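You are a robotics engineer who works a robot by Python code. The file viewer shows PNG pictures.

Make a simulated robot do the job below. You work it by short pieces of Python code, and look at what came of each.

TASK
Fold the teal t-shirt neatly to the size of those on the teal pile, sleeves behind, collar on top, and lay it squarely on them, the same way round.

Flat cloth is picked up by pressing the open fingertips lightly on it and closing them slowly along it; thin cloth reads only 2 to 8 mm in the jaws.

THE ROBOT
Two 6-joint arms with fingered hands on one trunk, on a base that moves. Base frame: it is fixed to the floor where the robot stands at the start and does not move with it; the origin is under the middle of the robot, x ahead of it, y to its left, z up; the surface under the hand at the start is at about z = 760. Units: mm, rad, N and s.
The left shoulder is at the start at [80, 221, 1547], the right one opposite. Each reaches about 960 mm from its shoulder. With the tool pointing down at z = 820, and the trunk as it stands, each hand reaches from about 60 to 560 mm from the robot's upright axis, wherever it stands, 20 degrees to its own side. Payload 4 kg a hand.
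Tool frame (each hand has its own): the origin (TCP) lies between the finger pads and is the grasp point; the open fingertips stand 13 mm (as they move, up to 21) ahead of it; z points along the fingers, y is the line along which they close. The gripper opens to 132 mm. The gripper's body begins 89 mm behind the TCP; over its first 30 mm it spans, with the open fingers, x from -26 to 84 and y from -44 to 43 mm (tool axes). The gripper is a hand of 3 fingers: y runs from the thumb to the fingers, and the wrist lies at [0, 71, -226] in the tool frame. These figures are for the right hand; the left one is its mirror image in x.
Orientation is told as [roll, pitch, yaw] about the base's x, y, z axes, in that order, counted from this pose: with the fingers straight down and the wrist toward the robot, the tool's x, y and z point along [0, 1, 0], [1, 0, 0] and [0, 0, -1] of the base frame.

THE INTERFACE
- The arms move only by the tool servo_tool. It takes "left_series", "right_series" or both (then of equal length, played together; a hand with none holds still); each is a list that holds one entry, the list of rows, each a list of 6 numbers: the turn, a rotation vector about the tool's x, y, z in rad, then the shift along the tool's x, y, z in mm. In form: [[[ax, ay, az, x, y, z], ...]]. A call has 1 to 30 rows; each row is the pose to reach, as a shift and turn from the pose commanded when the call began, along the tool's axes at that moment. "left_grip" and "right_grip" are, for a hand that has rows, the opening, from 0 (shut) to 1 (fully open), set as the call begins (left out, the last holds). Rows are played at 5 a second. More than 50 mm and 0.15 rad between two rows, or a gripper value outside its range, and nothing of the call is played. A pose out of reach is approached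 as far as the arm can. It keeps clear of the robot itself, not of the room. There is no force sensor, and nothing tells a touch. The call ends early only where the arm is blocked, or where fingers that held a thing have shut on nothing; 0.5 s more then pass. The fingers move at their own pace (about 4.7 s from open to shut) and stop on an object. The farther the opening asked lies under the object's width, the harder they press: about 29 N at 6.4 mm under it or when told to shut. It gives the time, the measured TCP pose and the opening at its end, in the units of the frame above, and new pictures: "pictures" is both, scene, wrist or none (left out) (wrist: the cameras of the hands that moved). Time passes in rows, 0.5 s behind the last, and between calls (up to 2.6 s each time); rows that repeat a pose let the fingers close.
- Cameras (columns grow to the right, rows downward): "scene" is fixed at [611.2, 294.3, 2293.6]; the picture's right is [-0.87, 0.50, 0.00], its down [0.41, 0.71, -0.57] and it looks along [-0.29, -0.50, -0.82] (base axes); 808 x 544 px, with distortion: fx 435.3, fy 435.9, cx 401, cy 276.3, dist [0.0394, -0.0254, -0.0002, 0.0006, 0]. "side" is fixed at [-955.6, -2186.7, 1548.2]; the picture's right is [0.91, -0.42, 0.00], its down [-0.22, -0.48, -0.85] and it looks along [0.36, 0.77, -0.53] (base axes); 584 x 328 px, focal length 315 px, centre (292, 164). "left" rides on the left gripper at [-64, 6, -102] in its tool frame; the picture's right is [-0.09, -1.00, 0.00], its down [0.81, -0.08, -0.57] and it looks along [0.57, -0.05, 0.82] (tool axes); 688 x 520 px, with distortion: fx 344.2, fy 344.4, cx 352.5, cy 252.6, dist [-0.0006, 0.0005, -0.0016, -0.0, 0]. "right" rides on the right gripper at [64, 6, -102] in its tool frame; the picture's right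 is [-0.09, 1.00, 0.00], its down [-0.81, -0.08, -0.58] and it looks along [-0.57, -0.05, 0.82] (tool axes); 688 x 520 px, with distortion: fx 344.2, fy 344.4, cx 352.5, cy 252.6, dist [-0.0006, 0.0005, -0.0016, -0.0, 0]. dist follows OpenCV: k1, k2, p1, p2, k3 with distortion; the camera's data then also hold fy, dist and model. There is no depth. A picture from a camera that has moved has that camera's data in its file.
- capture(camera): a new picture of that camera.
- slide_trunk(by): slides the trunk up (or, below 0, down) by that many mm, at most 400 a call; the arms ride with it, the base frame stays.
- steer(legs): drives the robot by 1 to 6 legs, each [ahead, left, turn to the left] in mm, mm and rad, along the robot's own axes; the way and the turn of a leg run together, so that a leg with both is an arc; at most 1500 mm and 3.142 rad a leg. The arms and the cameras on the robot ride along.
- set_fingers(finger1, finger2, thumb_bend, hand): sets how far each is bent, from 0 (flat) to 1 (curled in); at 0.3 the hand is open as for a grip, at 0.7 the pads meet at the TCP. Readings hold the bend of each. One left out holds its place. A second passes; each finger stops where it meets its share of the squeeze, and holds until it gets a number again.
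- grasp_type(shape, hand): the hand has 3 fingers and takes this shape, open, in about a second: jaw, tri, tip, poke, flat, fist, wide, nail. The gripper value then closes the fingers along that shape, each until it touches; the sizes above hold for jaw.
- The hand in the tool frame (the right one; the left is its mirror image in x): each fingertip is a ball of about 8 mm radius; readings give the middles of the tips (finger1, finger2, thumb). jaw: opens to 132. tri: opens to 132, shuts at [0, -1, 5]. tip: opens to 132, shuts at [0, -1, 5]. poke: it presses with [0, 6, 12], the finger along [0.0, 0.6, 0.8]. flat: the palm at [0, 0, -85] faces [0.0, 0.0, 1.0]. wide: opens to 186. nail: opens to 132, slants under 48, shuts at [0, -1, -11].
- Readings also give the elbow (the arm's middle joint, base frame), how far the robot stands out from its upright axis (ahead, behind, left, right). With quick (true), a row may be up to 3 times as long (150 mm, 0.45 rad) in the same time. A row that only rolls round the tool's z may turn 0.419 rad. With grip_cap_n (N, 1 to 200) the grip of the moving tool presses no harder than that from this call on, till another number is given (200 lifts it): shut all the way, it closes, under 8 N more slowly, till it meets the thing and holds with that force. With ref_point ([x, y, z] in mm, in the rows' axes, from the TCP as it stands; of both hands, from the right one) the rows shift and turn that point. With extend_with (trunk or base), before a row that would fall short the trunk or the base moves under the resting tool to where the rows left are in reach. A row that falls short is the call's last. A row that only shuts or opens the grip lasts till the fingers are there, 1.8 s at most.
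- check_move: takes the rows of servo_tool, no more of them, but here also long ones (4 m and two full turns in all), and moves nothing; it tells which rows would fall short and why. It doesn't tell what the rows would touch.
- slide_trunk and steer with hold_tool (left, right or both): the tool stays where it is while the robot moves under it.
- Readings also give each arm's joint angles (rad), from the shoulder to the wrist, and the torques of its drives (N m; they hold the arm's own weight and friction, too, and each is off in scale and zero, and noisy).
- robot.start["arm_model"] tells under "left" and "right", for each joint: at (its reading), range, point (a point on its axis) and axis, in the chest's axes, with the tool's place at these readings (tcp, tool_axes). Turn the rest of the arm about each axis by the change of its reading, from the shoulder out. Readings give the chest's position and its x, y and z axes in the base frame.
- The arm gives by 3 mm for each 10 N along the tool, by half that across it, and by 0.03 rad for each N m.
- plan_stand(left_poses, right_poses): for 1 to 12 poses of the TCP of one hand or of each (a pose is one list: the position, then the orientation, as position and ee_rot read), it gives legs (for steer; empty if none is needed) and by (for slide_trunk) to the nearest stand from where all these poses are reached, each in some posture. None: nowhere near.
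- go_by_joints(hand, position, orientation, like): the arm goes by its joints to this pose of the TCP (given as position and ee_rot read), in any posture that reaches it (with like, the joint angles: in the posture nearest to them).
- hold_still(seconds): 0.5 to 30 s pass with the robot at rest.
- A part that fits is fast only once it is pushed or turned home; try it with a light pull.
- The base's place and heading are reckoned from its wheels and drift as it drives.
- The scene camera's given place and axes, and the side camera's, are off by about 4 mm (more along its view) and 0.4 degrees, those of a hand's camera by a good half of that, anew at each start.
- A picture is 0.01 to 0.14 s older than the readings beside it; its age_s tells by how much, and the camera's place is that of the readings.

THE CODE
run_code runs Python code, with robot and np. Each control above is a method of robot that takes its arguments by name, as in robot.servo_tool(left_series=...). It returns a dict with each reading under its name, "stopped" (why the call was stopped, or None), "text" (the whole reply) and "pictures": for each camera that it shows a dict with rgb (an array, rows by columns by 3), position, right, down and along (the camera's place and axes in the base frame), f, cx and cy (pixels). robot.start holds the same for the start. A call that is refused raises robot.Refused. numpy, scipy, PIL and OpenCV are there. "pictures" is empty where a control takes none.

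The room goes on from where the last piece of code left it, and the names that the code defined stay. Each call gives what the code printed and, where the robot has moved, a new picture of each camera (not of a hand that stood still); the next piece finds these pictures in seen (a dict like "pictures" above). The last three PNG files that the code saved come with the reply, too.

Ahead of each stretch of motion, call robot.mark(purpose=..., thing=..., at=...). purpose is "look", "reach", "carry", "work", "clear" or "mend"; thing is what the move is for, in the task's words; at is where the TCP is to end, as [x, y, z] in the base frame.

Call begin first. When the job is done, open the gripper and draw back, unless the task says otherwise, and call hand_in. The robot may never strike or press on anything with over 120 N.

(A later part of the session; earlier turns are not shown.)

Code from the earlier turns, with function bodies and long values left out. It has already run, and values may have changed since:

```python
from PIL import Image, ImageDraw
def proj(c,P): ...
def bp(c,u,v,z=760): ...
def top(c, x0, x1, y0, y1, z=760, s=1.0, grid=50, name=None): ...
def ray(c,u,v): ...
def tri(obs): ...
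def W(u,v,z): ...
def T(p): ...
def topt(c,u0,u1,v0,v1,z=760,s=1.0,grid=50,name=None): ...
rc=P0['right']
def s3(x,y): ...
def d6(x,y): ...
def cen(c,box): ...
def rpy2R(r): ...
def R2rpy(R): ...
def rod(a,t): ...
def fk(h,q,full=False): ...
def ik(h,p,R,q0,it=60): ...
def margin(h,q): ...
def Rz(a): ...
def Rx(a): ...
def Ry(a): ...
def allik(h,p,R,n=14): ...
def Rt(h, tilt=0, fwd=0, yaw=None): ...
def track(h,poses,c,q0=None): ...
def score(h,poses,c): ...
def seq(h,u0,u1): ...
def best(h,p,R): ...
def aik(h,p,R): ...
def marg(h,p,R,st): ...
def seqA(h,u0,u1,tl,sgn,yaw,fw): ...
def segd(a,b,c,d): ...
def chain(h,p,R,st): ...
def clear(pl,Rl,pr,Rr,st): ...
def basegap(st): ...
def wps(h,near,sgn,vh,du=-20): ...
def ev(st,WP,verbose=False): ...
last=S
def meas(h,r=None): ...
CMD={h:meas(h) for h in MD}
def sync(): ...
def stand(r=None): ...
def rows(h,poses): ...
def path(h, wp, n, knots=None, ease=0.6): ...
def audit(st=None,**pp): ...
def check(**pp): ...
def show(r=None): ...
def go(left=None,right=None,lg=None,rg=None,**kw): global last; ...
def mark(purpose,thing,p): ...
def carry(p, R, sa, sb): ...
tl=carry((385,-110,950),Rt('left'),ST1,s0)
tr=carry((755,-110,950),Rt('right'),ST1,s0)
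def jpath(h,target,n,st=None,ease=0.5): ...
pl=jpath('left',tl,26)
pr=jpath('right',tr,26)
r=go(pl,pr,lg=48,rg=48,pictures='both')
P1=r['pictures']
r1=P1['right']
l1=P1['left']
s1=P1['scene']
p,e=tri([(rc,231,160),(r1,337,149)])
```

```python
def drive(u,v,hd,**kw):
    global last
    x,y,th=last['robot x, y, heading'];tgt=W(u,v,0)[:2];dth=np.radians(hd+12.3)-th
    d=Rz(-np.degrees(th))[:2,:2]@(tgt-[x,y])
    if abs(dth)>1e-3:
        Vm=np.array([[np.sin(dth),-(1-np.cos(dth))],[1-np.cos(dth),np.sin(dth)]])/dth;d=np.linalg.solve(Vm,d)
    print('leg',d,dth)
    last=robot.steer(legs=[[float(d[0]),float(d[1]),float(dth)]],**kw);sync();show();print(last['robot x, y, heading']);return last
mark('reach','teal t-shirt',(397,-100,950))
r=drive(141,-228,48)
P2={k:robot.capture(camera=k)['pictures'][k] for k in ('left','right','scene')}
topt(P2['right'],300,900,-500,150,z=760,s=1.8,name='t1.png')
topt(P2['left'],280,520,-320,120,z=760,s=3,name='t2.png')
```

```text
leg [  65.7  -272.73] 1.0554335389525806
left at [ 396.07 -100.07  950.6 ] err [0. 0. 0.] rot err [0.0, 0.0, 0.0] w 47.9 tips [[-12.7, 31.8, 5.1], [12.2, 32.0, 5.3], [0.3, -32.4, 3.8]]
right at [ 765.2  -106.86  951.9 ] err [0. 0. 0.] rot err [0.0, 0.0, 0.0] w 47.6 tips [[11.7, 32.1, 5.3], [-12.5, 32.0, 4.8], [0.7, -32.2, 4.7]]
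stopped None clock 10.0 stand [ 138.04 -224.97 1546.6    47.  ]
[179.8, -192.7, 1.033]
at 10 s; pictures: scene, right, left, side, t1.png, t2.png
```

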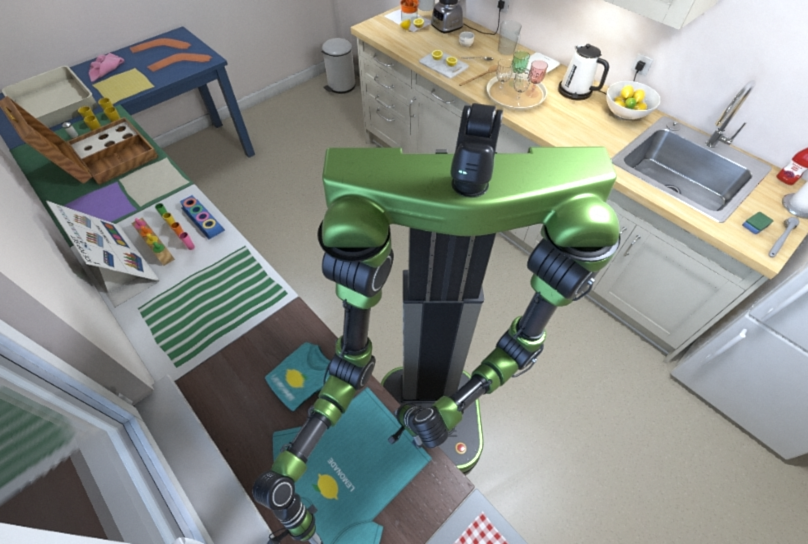

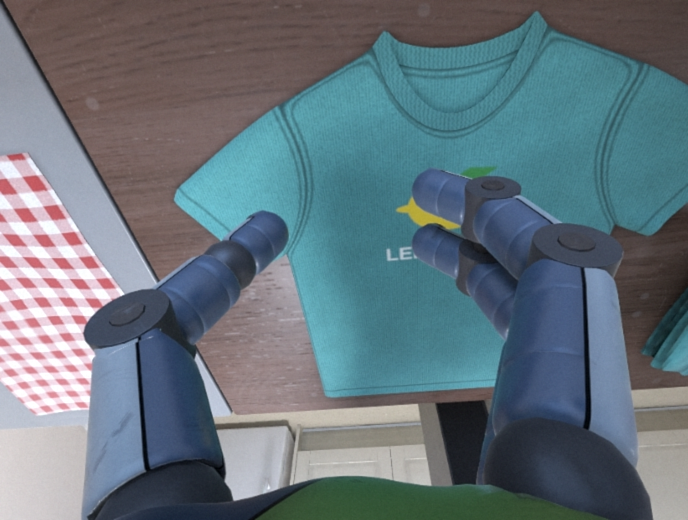

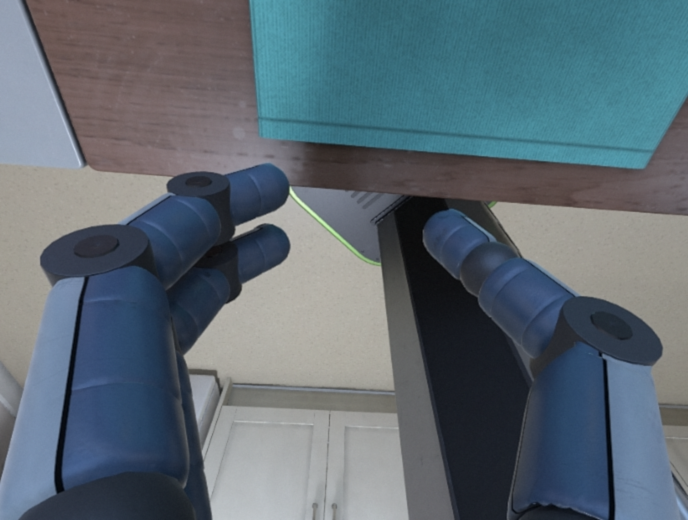

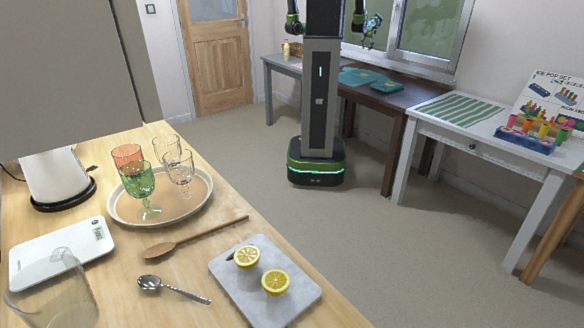

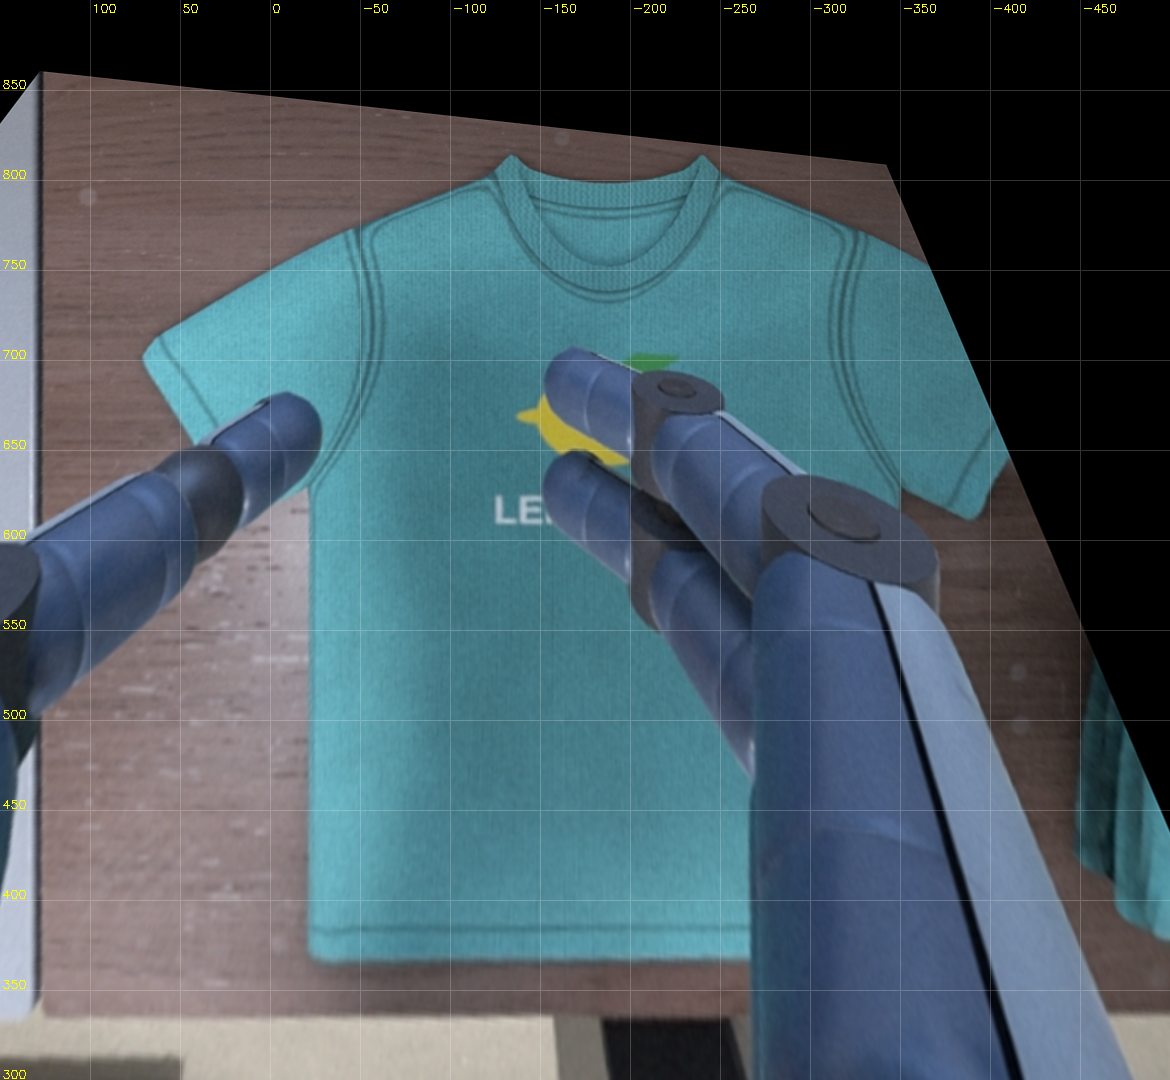

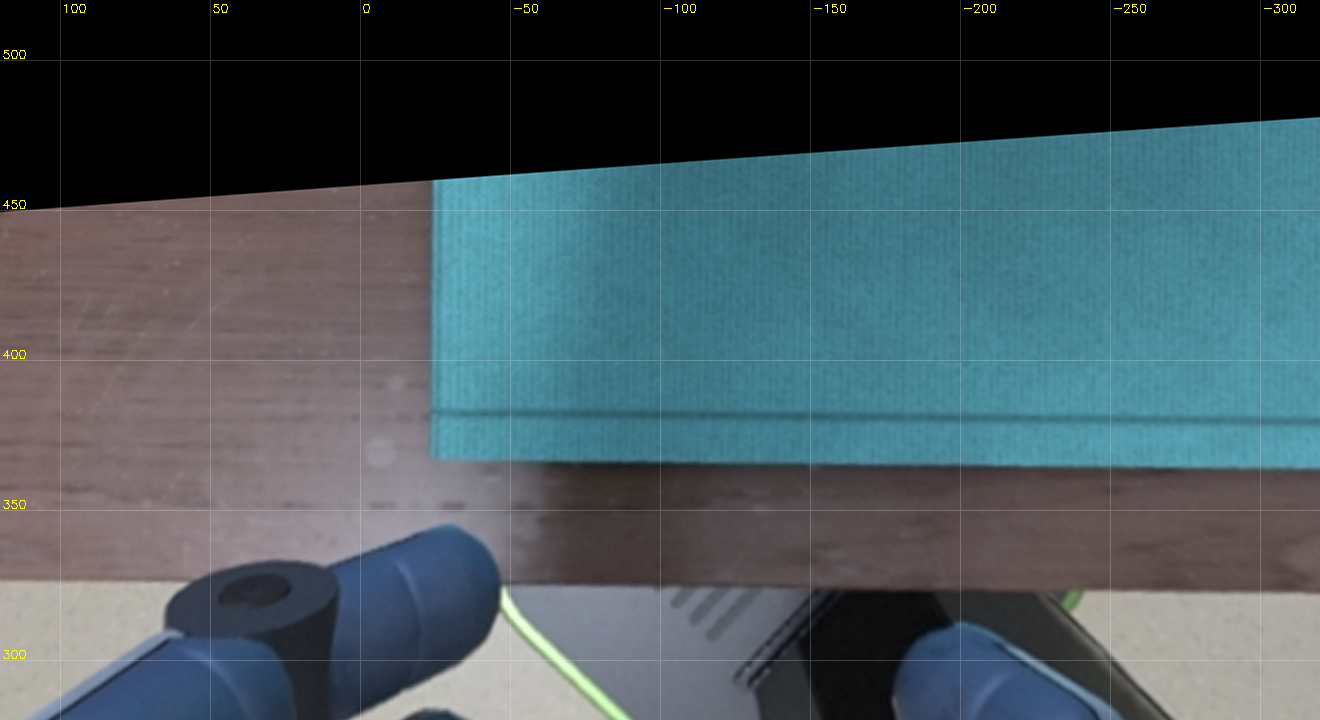

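```python
mark('reach','teal t-shirt, left fold line',(390,-97,773))
pl=path('left',[((390,-97.5,778),Rt('left'))],9,ease=1);pr=path('right',[((765,-97.5,778),Rt('right'))],9,ease=1)
audit(left=pl,right=pr)
r=go(pl,pr,pictures='both');P3=r['pictures']
print(r['left_joint torques'],r['right_joint torques'])
topt(P3['right'],650,860,-250,50,z=760,s=4,name='t1.png',grid=25)
topt(P3['left'],300,470,-220,30,z=760,s=4,name='t2.png',grid=25)
```

```text
left n 9 max step 30.0 mm 0.004 rad margins [0.36 0.39 0.45 0.51 0.58 0.65 0.71 0.75 0.76]
right n 9 max step 30.2 mm 0.003 rad margins [0.6  0.63 0.69 0.76 0.83 0.9  0.6  0.41 0.34]
clear 217
left at [391.66 -97.78 777.9 ] err [ 1.66 -0.28 -0.1 ] rot err [-0.004, 0.0, -0.003] w 47.9 tips [[-12.7, 31.8, 5.1], [12.2, 32.0, 5.3], [0.3, -32.4, 3.8]]
right at [766.15 -98.27 777.1 ] err [ 1.15 -0.77 -0.9 ] rot err [0.002, -0.002, 0.0] w 47.6 tips [[11.7, 32.1, 5.3], [-12.5, 32.0, 4.8], [0.7, -32.2, 4.7]]
stopped None clock 12.3 stand [ 140.07 -225.52 1546.6    47.  ]
[-0.17, 11.81, 0.78, 5.3, 0.59, -0.14, 0.0] [-0.7, 16.28, 2.06, 3.46, 0.42, 0.23, -0.11]
at 12 s; pictures: scene, right, left, side, t1.png, t2.png
```

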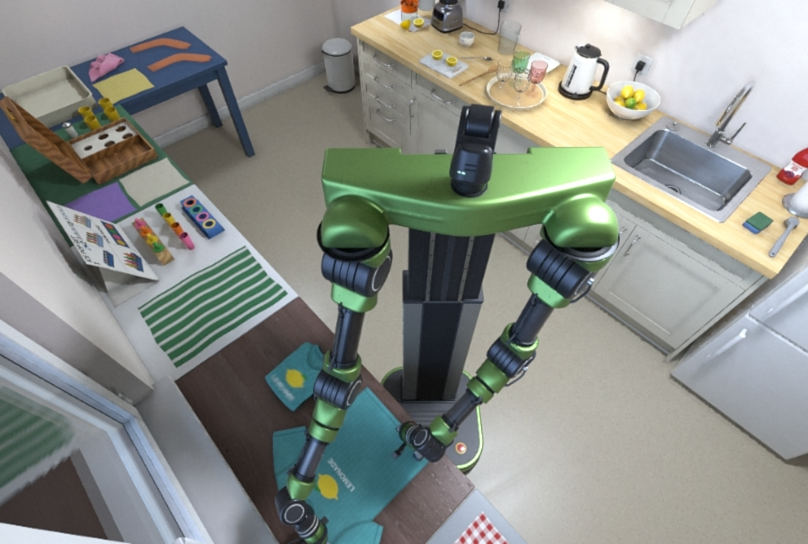

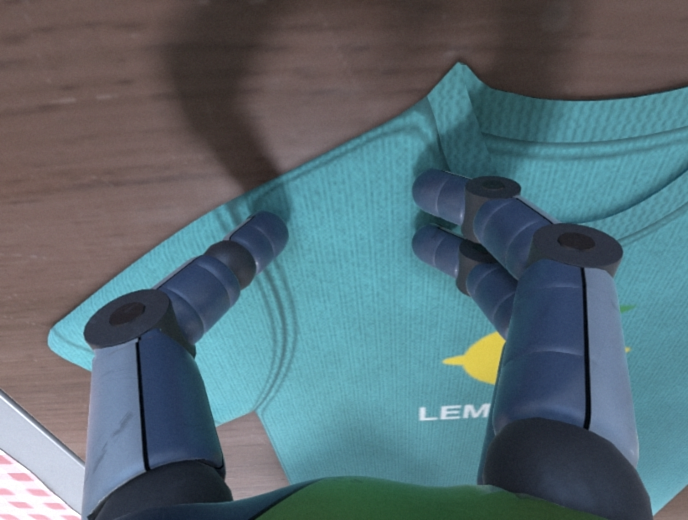

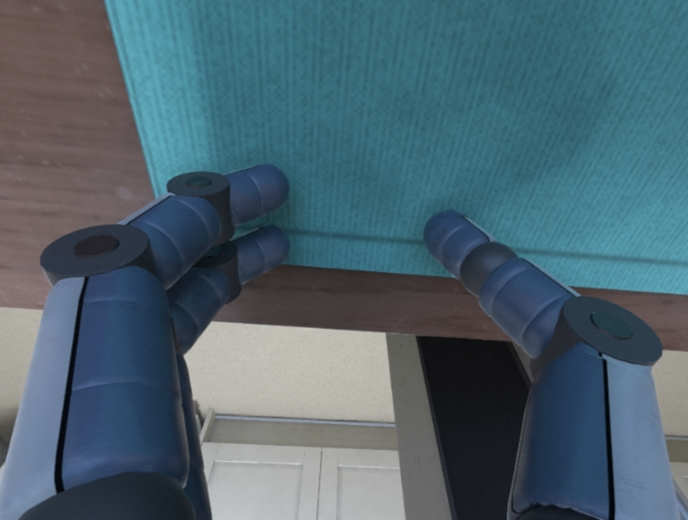

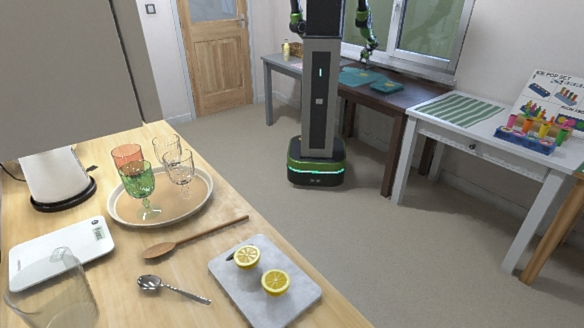

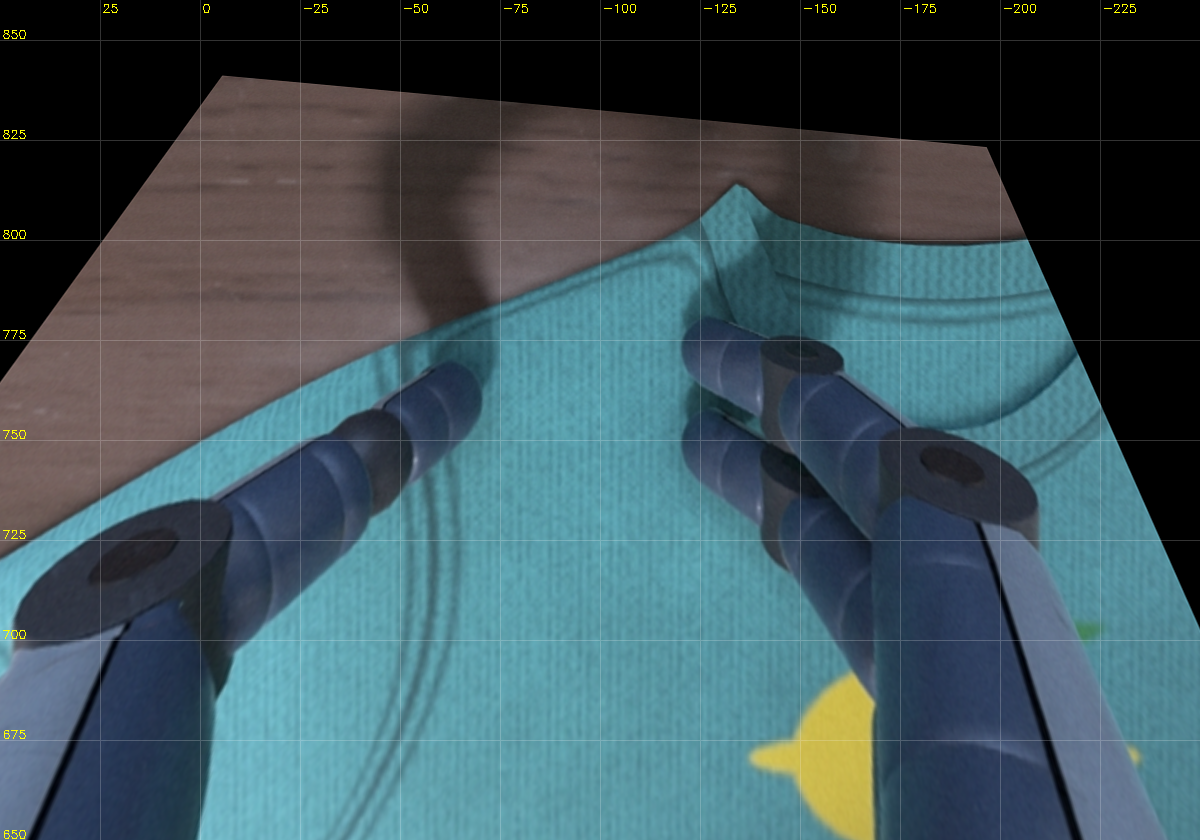

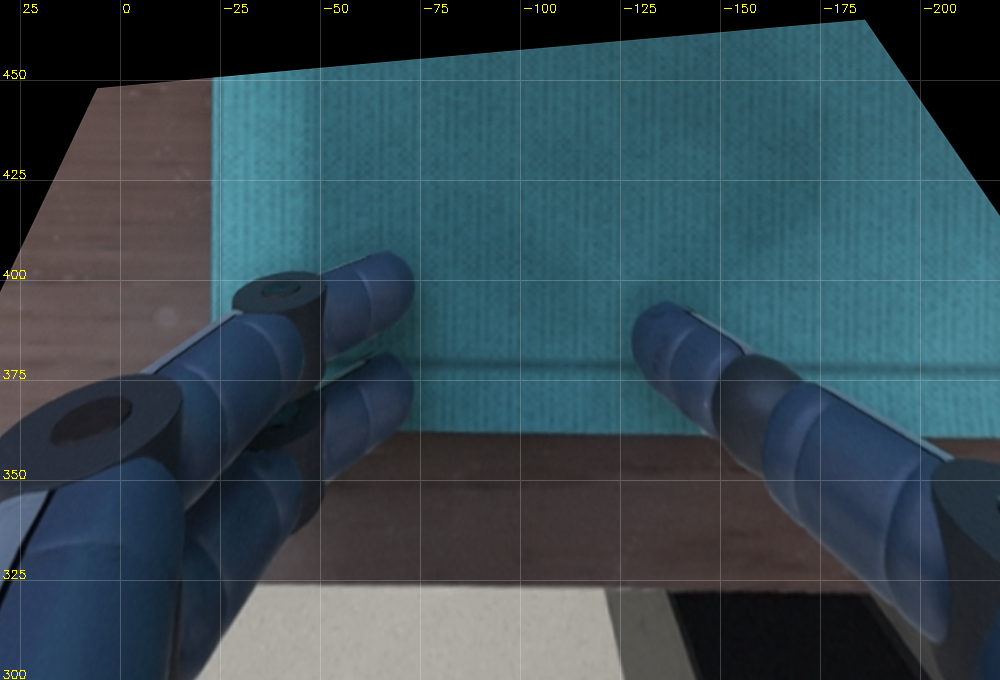

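```python
def line(h,p,R=None,n=2): 
    return path(h,[(p,CMD[h][1] if R is None else R)],n,ease=0)
r=go(line('left',(389,-97.5,772)),line('right',(765,-97.5,772.5)),pictures='wrist')
print(r['left_joint torques'],r['right_joint torques'],r['left_bend'],r['right_bend'])
```

```text
left at [391.3  -98.01 775.5 ] err [ 2.3  -0.51  3.5 ] rot err [-0.0, -0.004, -0.003] w 48.3 tips [[-12.7, 31.8, 5.1], [12.2, 32.0, 5.3], [0.3, -32.4, 3.8]]
right at [766.73 -97.48 775.7 ] err [1.73 0.02 3.2 ] rot err [-0.002, -0.003, -0.002] w 48.6 tips [[11.7, 32.1, 5.3], [-12.5, 32.0, 4.8], [-0.5, -33.8, 3.9]]
stopped None clock 13.2 stand [ 137.96 -226.28 1546.9    46.99]
[-0.37, 5.79, 0.93, 3.14, 0.23, -0.43, 0.21] [-1.84, 13.85, 1.96, 1.7, 0.15, 0.62, -0.22] [0.56, 0.56, 0.55] [0.55, 0.55, 0.55]
at 13 s; pictures: scene, side
```

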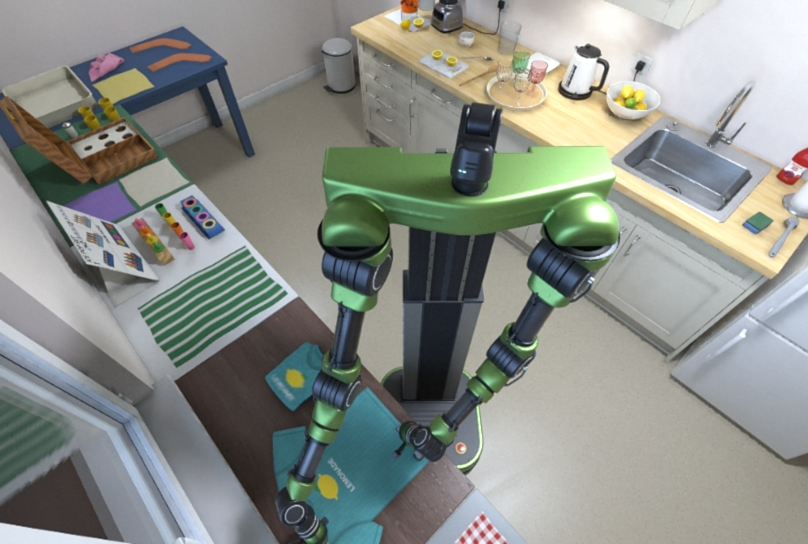

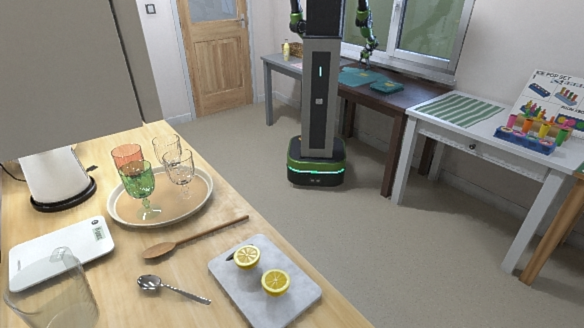

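```python
mark('work','teal t-shirt, pinch the fold line',(389,-97,775))
a=line('left',(389,-97.5,773.5),n=10);b=line('right',(765,-97.5,773.7),n=10)
r=go(a,b,lg=0,rg=0,pictures='both')
print(r['left_joint torques'],r['right_joint torques'],r['left_bend'],r['right_bend'])
def snap(*cams):
    o={k:robot.capture(camera=k)['pictures'][k] for k in cams};return o
def pair(P,name='w.png'):
    Image.fromarray(np.hstack([P['left']['rgb'],P['right']['rgb']])).save(name)
pair(r['pictures'])
```

```text
left at [391.21 -97.99 775.1 ] err [ 2.21 -0.49  1.6 ] rot err [-0.004, -0.003, -0.001] w 0.3 tips [[-11.9, 6.1, 4.2], [12.2, 6.0, 3.5], [0.0, -5.7, 2.8]]
right at [767.39 -96.8  775.6 ] err [2.39 0.7  1.9 ] rot err [0.003, -0.004, 0.0] w 2.4 tips [[11.0, 7.6, 4.4], [-12.3, 6.8, 4.7], [0.1, -9.9, 4.0]]
stopped None clock 18.2 stand [ 138.93 -225.58 1546.6    47.  ]
[-0.86, 7.56, 1.71, 3.54, 0.43, -0.26, 0.1] [-0.19, 11.96, 2.21, 2.13, -0.04, 0.13, 0.02] [0.71, 0.71, 0.72] [0.7, 0.71, 0.69]
at 18 s; pictures: scene, right, left, side, w.png
```

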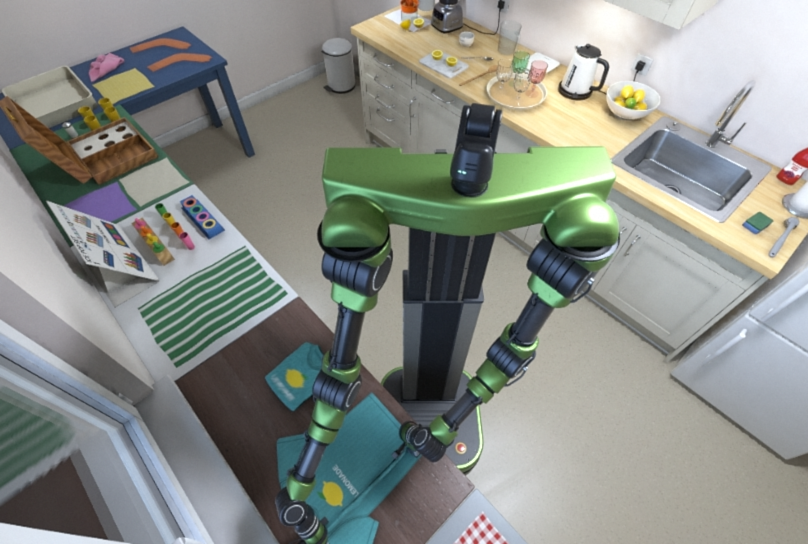

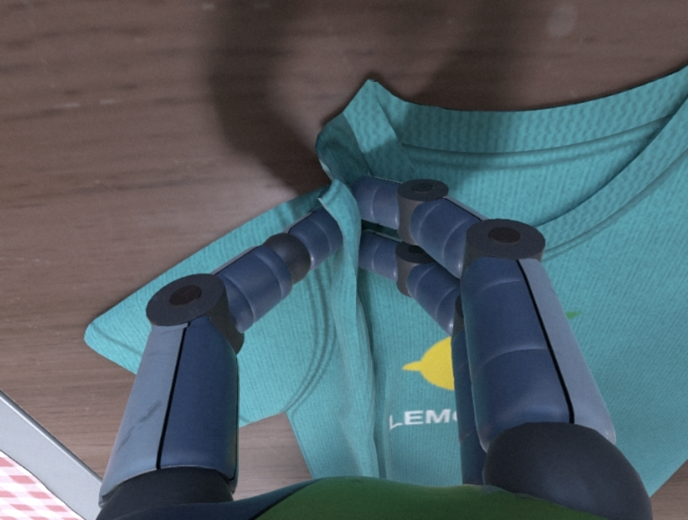

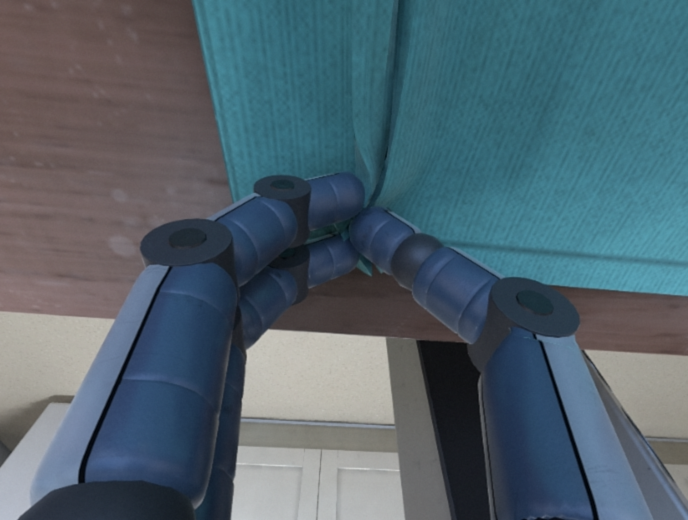

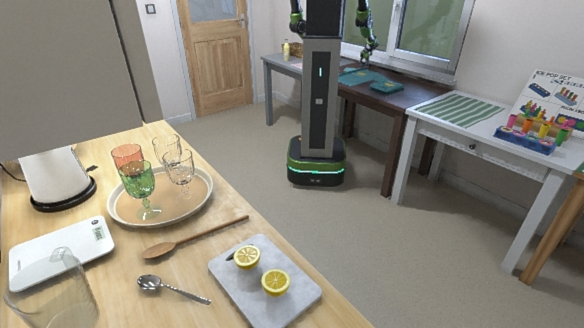

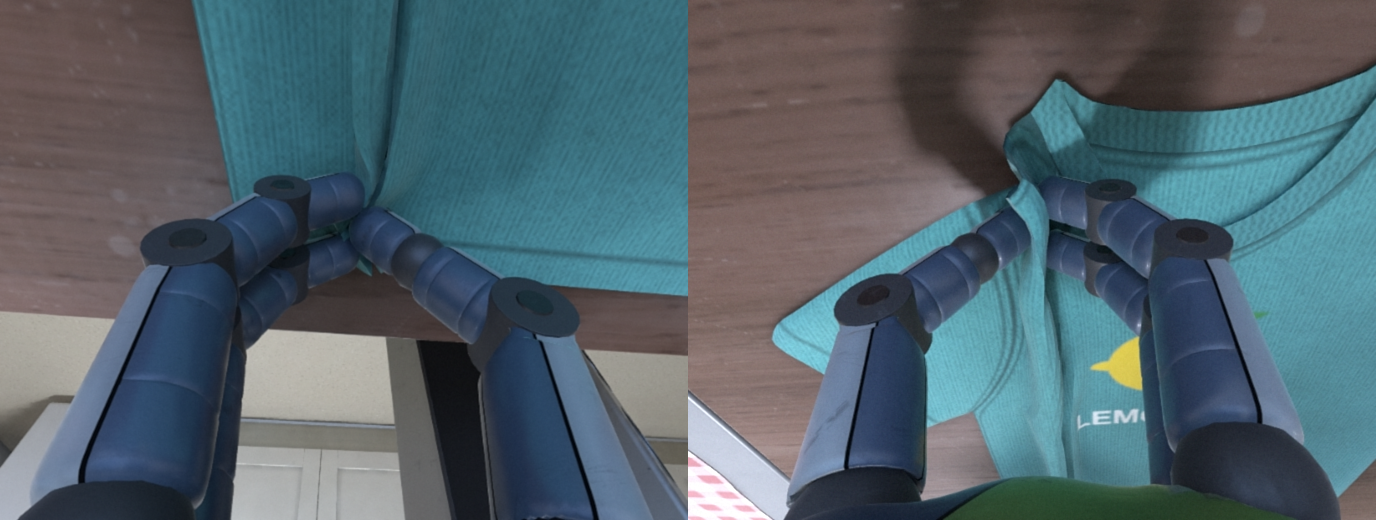

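```python
P4=r['pictures']
def crop(c,box,s,name):
    x0,y0,x1,y1=box;Image.fromarray(c['rgb'][y0:y1,x0:x1]).resize(((x1-x0)*s,(y1-y0)*s),Image.LANCZOS).save(name)
crop(P4['left'],(250,100,470,320),5,'t1.png');crop(P4['right'],(250,70,470,320),4,'t2.png')
topt(P4['scene'],300,880,-500,150,z=762,s=1.6,name='t3.png')
```

```text
at 18 s; pictures: t1.png, t2.png, t3.png
```

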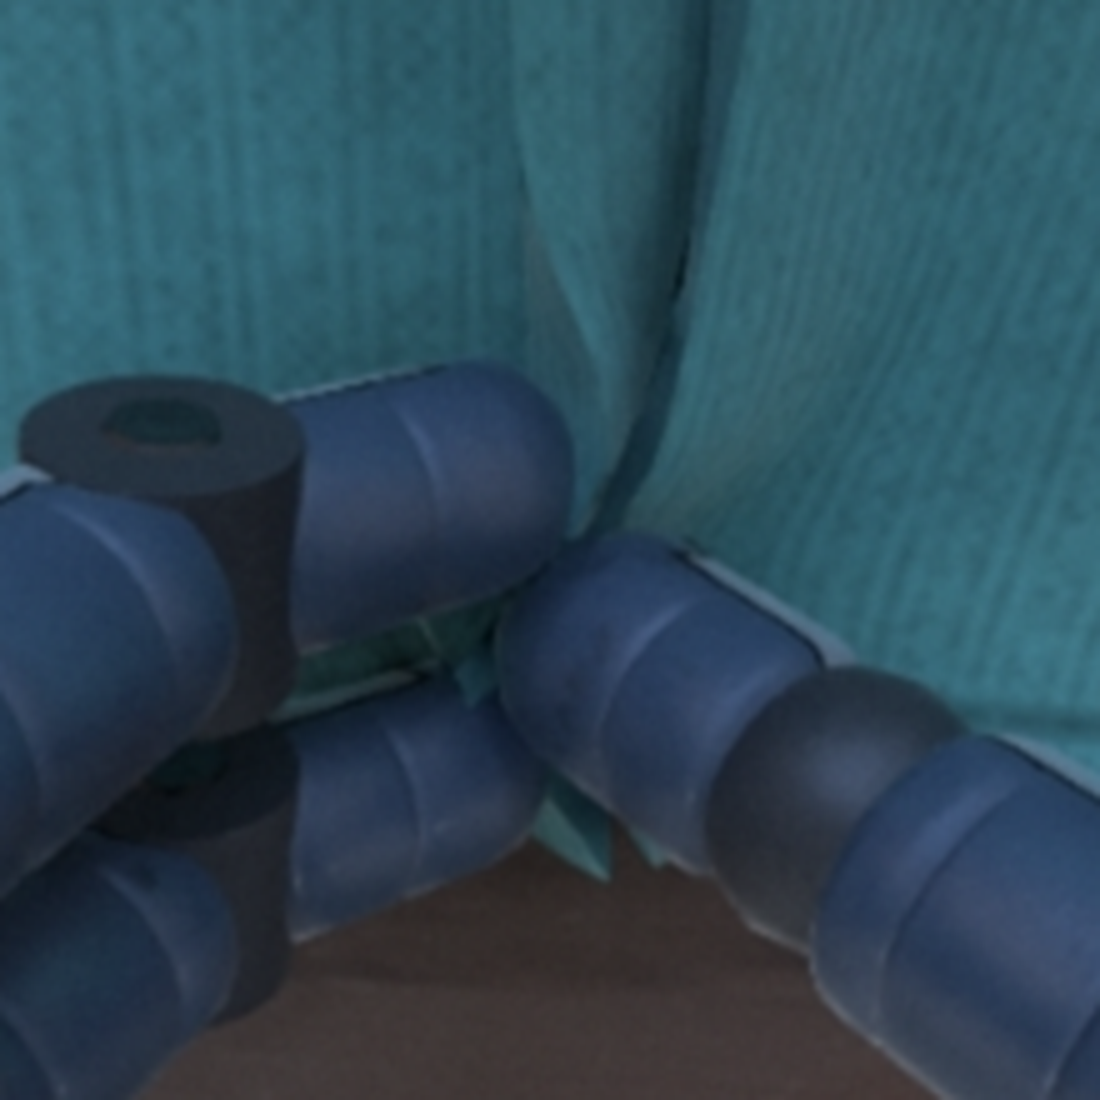

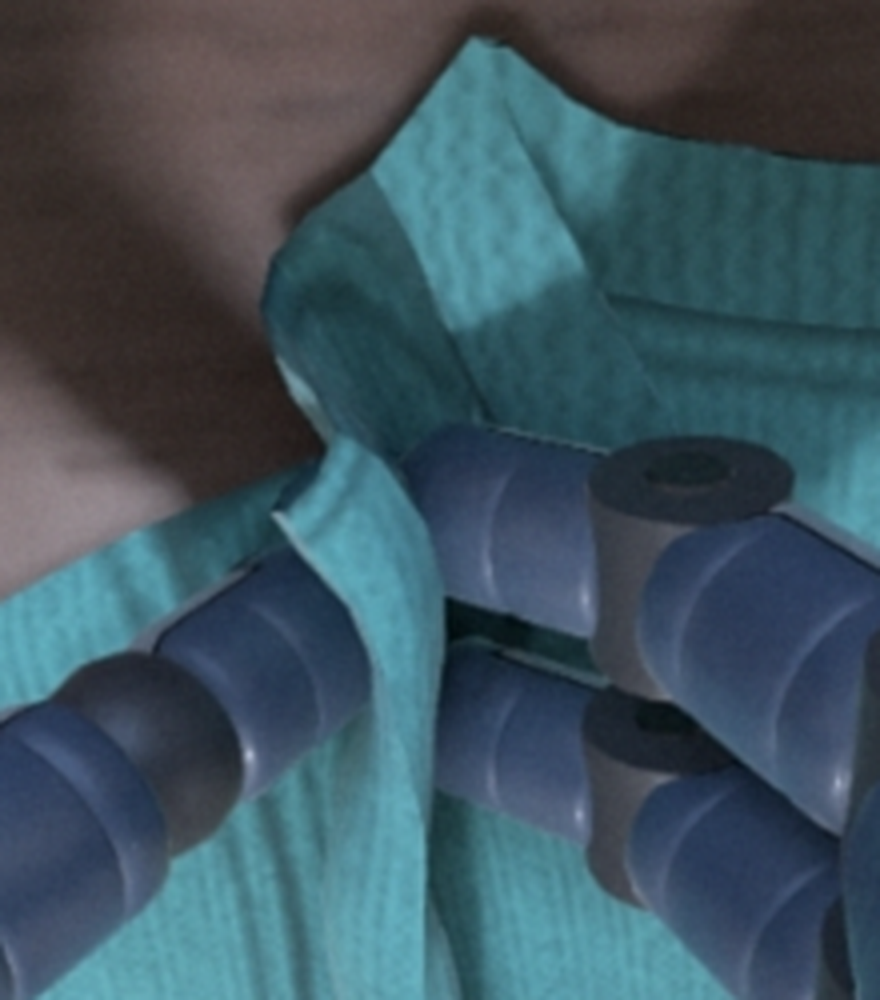

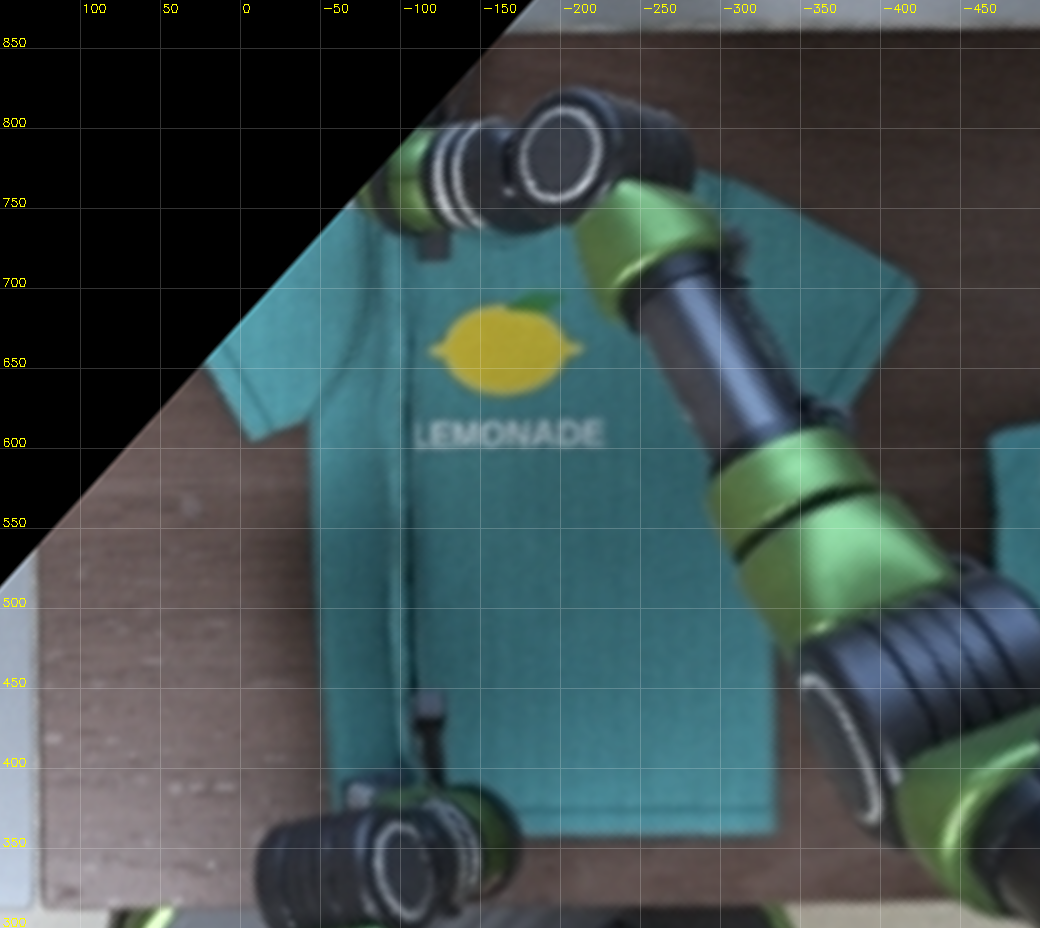

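```python
mark('work','teal t-shirt, lift by the fold line',(385,10,1115))
r=go(path('left',[((389,-95,810),Rt('left'))],4),path('right',[((765,-95,810),Rt('right'))],4),pictures='both')
P5=r['pictures'];crop(P5['left'],(200,60,520,380),3,'t1.png')
```

```text
left at [390.26 -94.81 810.  ] err [1.26 0.19 0.  ] rot err [-0.003, 0.0, -0.001] w 0.0 tips [[-11.9, 6.1, 4.2], [12.2, 6.0, 3.5], [0.0, -5.7, 2.8]]
right at [766.15 -94.99 809.6 ] err [ 1.15  0.01 -0.4 ] rot err [0.002, -0.002, 0.0] w 2.4 tips [[11.0, 7.6, 4.4], [-12.3, 6.8, 4.7], [0.1, -9.9, 4.0]]
stopped None clock 19.7 stand [ 140.17 -225.54 1546.5    47.  ]
at 20 s; pictures: scene, right, left, side, t1.png
```

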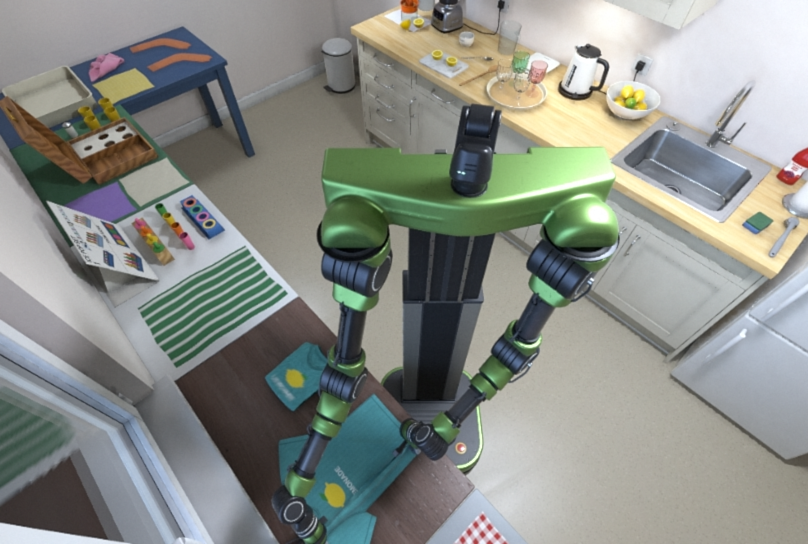

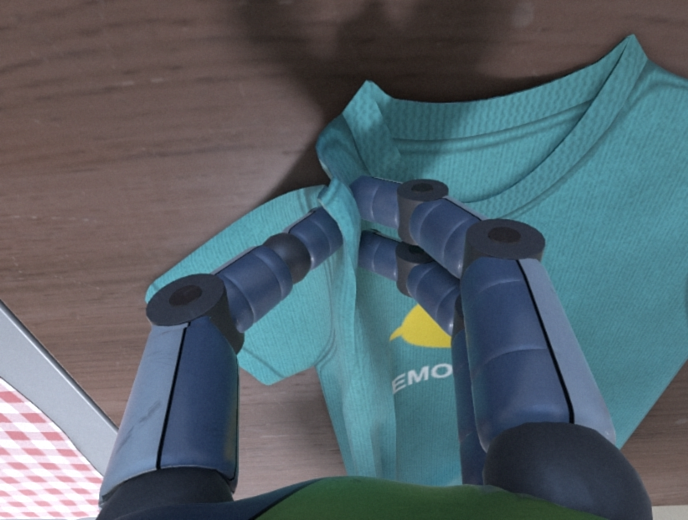

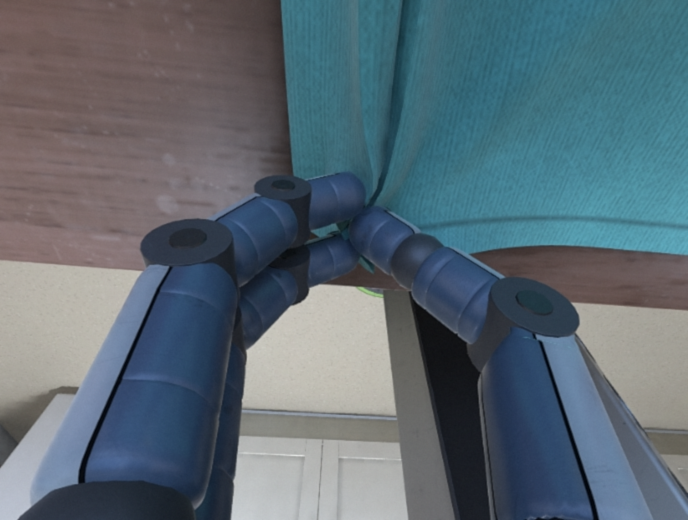

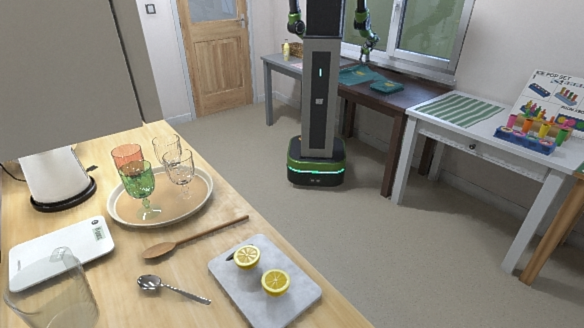

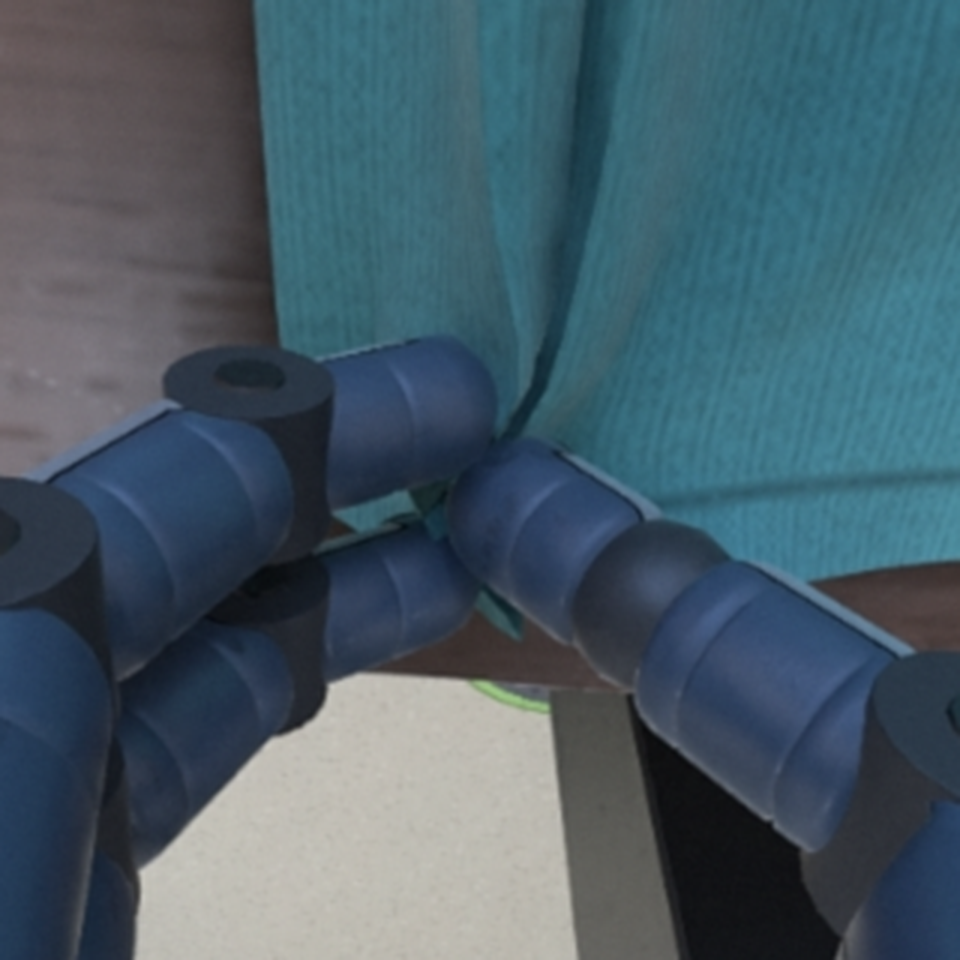

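```python
st=stand()
for u in (345,375):
  for z in (1090,1120):
    print(u,z,{tf:round(float(marg('left',(u,10,z),Rt('left',*tf),st)),2) for tf in [(0,0),(15,0),(15,10),(25,0),(20,20),(0,20)]},{tf:round(float(marg('right',(u+374,10,z),Rt('right',*tf),st)),2) for tf in [(0,0),(15,0),(15,10)]})
for u in (325,345,375):
  for v in (-340,-370):
    print(u,v,{tf:round(float(marg('left',(u,v,785),Rt('left',*tf),st)),2) for tf in [(0,0),(15,0),(25,0),(35,0),(45,0)]},{tf:round(float(marg('right',(u+374,v,785),Rt('right',*tf),st)),2) for tf in [(0,0),(15,0),(25,0),(35,0),(35,10)]})
```

```text
345 1090 {(0, 0): -0.16, (15, 0): -0.13, (15, 10): 0.03, (25, 0): -0.11, (20, 20): 0.17, (0, 20): 0.08} {(0, 0): 0.42, (15, 0): 0.57, (15, 10): 0.62}
345 1120 {(0, 0): -0.22, (15, 0): -0.22, (15, 10): -0.06, (25, 0): -0.21, (20, 20): 0.1, (0, 20): 0.02} {(0, 0): 0.35, (15, 0): 0.51, (15, 10): 0.57}
375 1090 {(0, 0): -0.14, (15, 0): -0.12, (15, 10): 0.03, (25, 0): -0.11, (20, 20): 0.23, (0, 20): 0.1} {(0, 0): 0.43, (15, 0): 0.56, (15, 10): 0.66}
375 1120 {(0, 0): -0.2, (15, 0): -0.2, (15, 10): -0.05, (25, 0): -0.2, (20, 20): 0.16, (0, 20): 0.04} {(0, 0): 0.36, (15, 0): 0.5, (15, 10): 0.59}
325 -340 {(0, 0): 0.35, (15, 0): 0.24, (25, 0): 0.17, (35, 0): -0.07, (45, 0): -0.4} {(0, 0): 0.58, (15, 0): 0.43, (25, 0): 0.27, (35, 0): -0.18, (35, 10): -0.08}
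325 -370 {(0, 0): 0.29, (15, 0): 0.19, (25, 0): 0.1, (35, 0): -0.24, (45, 0): -0.57} {(0, 0): 0.53, (15, 0): 0.4, (25, 0): 0.13, (35, 0): -0.27, (35, 10): -0.17}
345 -340 {(0, 0): 0.38, (15, 0): 0.27, (25, 0): 0.21, (35, 0): -0.16, (45, 0): -0.48} {(0, 0): 0.59, (15, 0): 0.46, (25, 0): 0.1, (35, 0): -0.27, (35, 10): -0.17}
345 -370 {(0, 0): 0.32, (15, 0): 0.22, (25, 0): -0.04, (35, 0): -0.32, (45, 0): -0.65} {(0, 0): 0.55, (15, 0): 0.43, (25, 0): -0.03, (35, 0): -0.36, (35, 10): -0.26}
375 -340 {(0, 0): 0.42, (15, 0): 0.32, (25, 0): -0.02, (35, 0): -0.29, (45, 0): -0.61} {(0, 0): 0.63, (15, 0): 0.29, (25, 0): -0.11, (35, 0): -0.43, (35, 10): -0.32}
375 -370 {(0, 0): 0.37, (15, 0): 0.09, (25, 0): -0.17, (35, 0): -0.45, (45, 0): -0.78} {(0, 0): 0.59, (15, 0): 0.18, (25, 0): -0.19, (35, 0): -0.51, (35, 10): -0.4}
at 20 s; pictures: none, as the robot has not moved
```

```python
pl=path('left',[((376,-55,960),Rt('left',7,8)),((360,15,1115),Rt('left',15,20))],18)
pr=path('right',[((749,-55,960),Rt('right',7,0)),((733,15,1115),Rt('right',15,0))],18)
audit(left=pl,right=pr)
r=go(pl,pr,pictures='both');P6=r['pictures']
crop(P6['scene'],(220,300,560,544),4,'t1.png');crop(robot.capture(camera='side')['pictures']['side'],(300,0,440,120),8,'t2.png')
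```

```text
left n 18 max step 24.1 mm 0.036 rad margins [0.66 0.64 0.61 0.58 0.55 0.51 0.47 0.43 0.39 0.36 0.33 0.29 0.26 0.23 0.2  0.17 0.15 0.14]
right n 18 max step 24.1 mm 0.020 rad margins [0.87 0.9  0.86 0.83 0.79 0.75 0.72 0.68 0.65 0.62 0.6  0.58 0.56 0.55 0.54 0.53 0.53 0.52]
clear 243
left at [ 360.78   15.5  1114.6 ] err [ 0.78  0.5  -0.4 ] rot err [0.004, 0.001, -0.001] w 0.0 tips [[-11.9, 6.1, 4.2], [12.2, 6.0, 3.5], [0.0, -5.7, 2.8]]
right at [ 733.27   14.73 1114.7 ] err [ 0.27 -0.27 -0.3 ] rot err [-0.002, -0.0, 0.0] w 2.4 tips [[11.0, 7.6, 4.4], [-12.3, 6.8, 4.7], [0.1, -9.9, 4.0]]
stopped None clock 23.8 stand [ 139.33 -225.15 1546.5    47.  ]
at 24 s; pictures: scene, right, left, side, t1.png, t2.png
```

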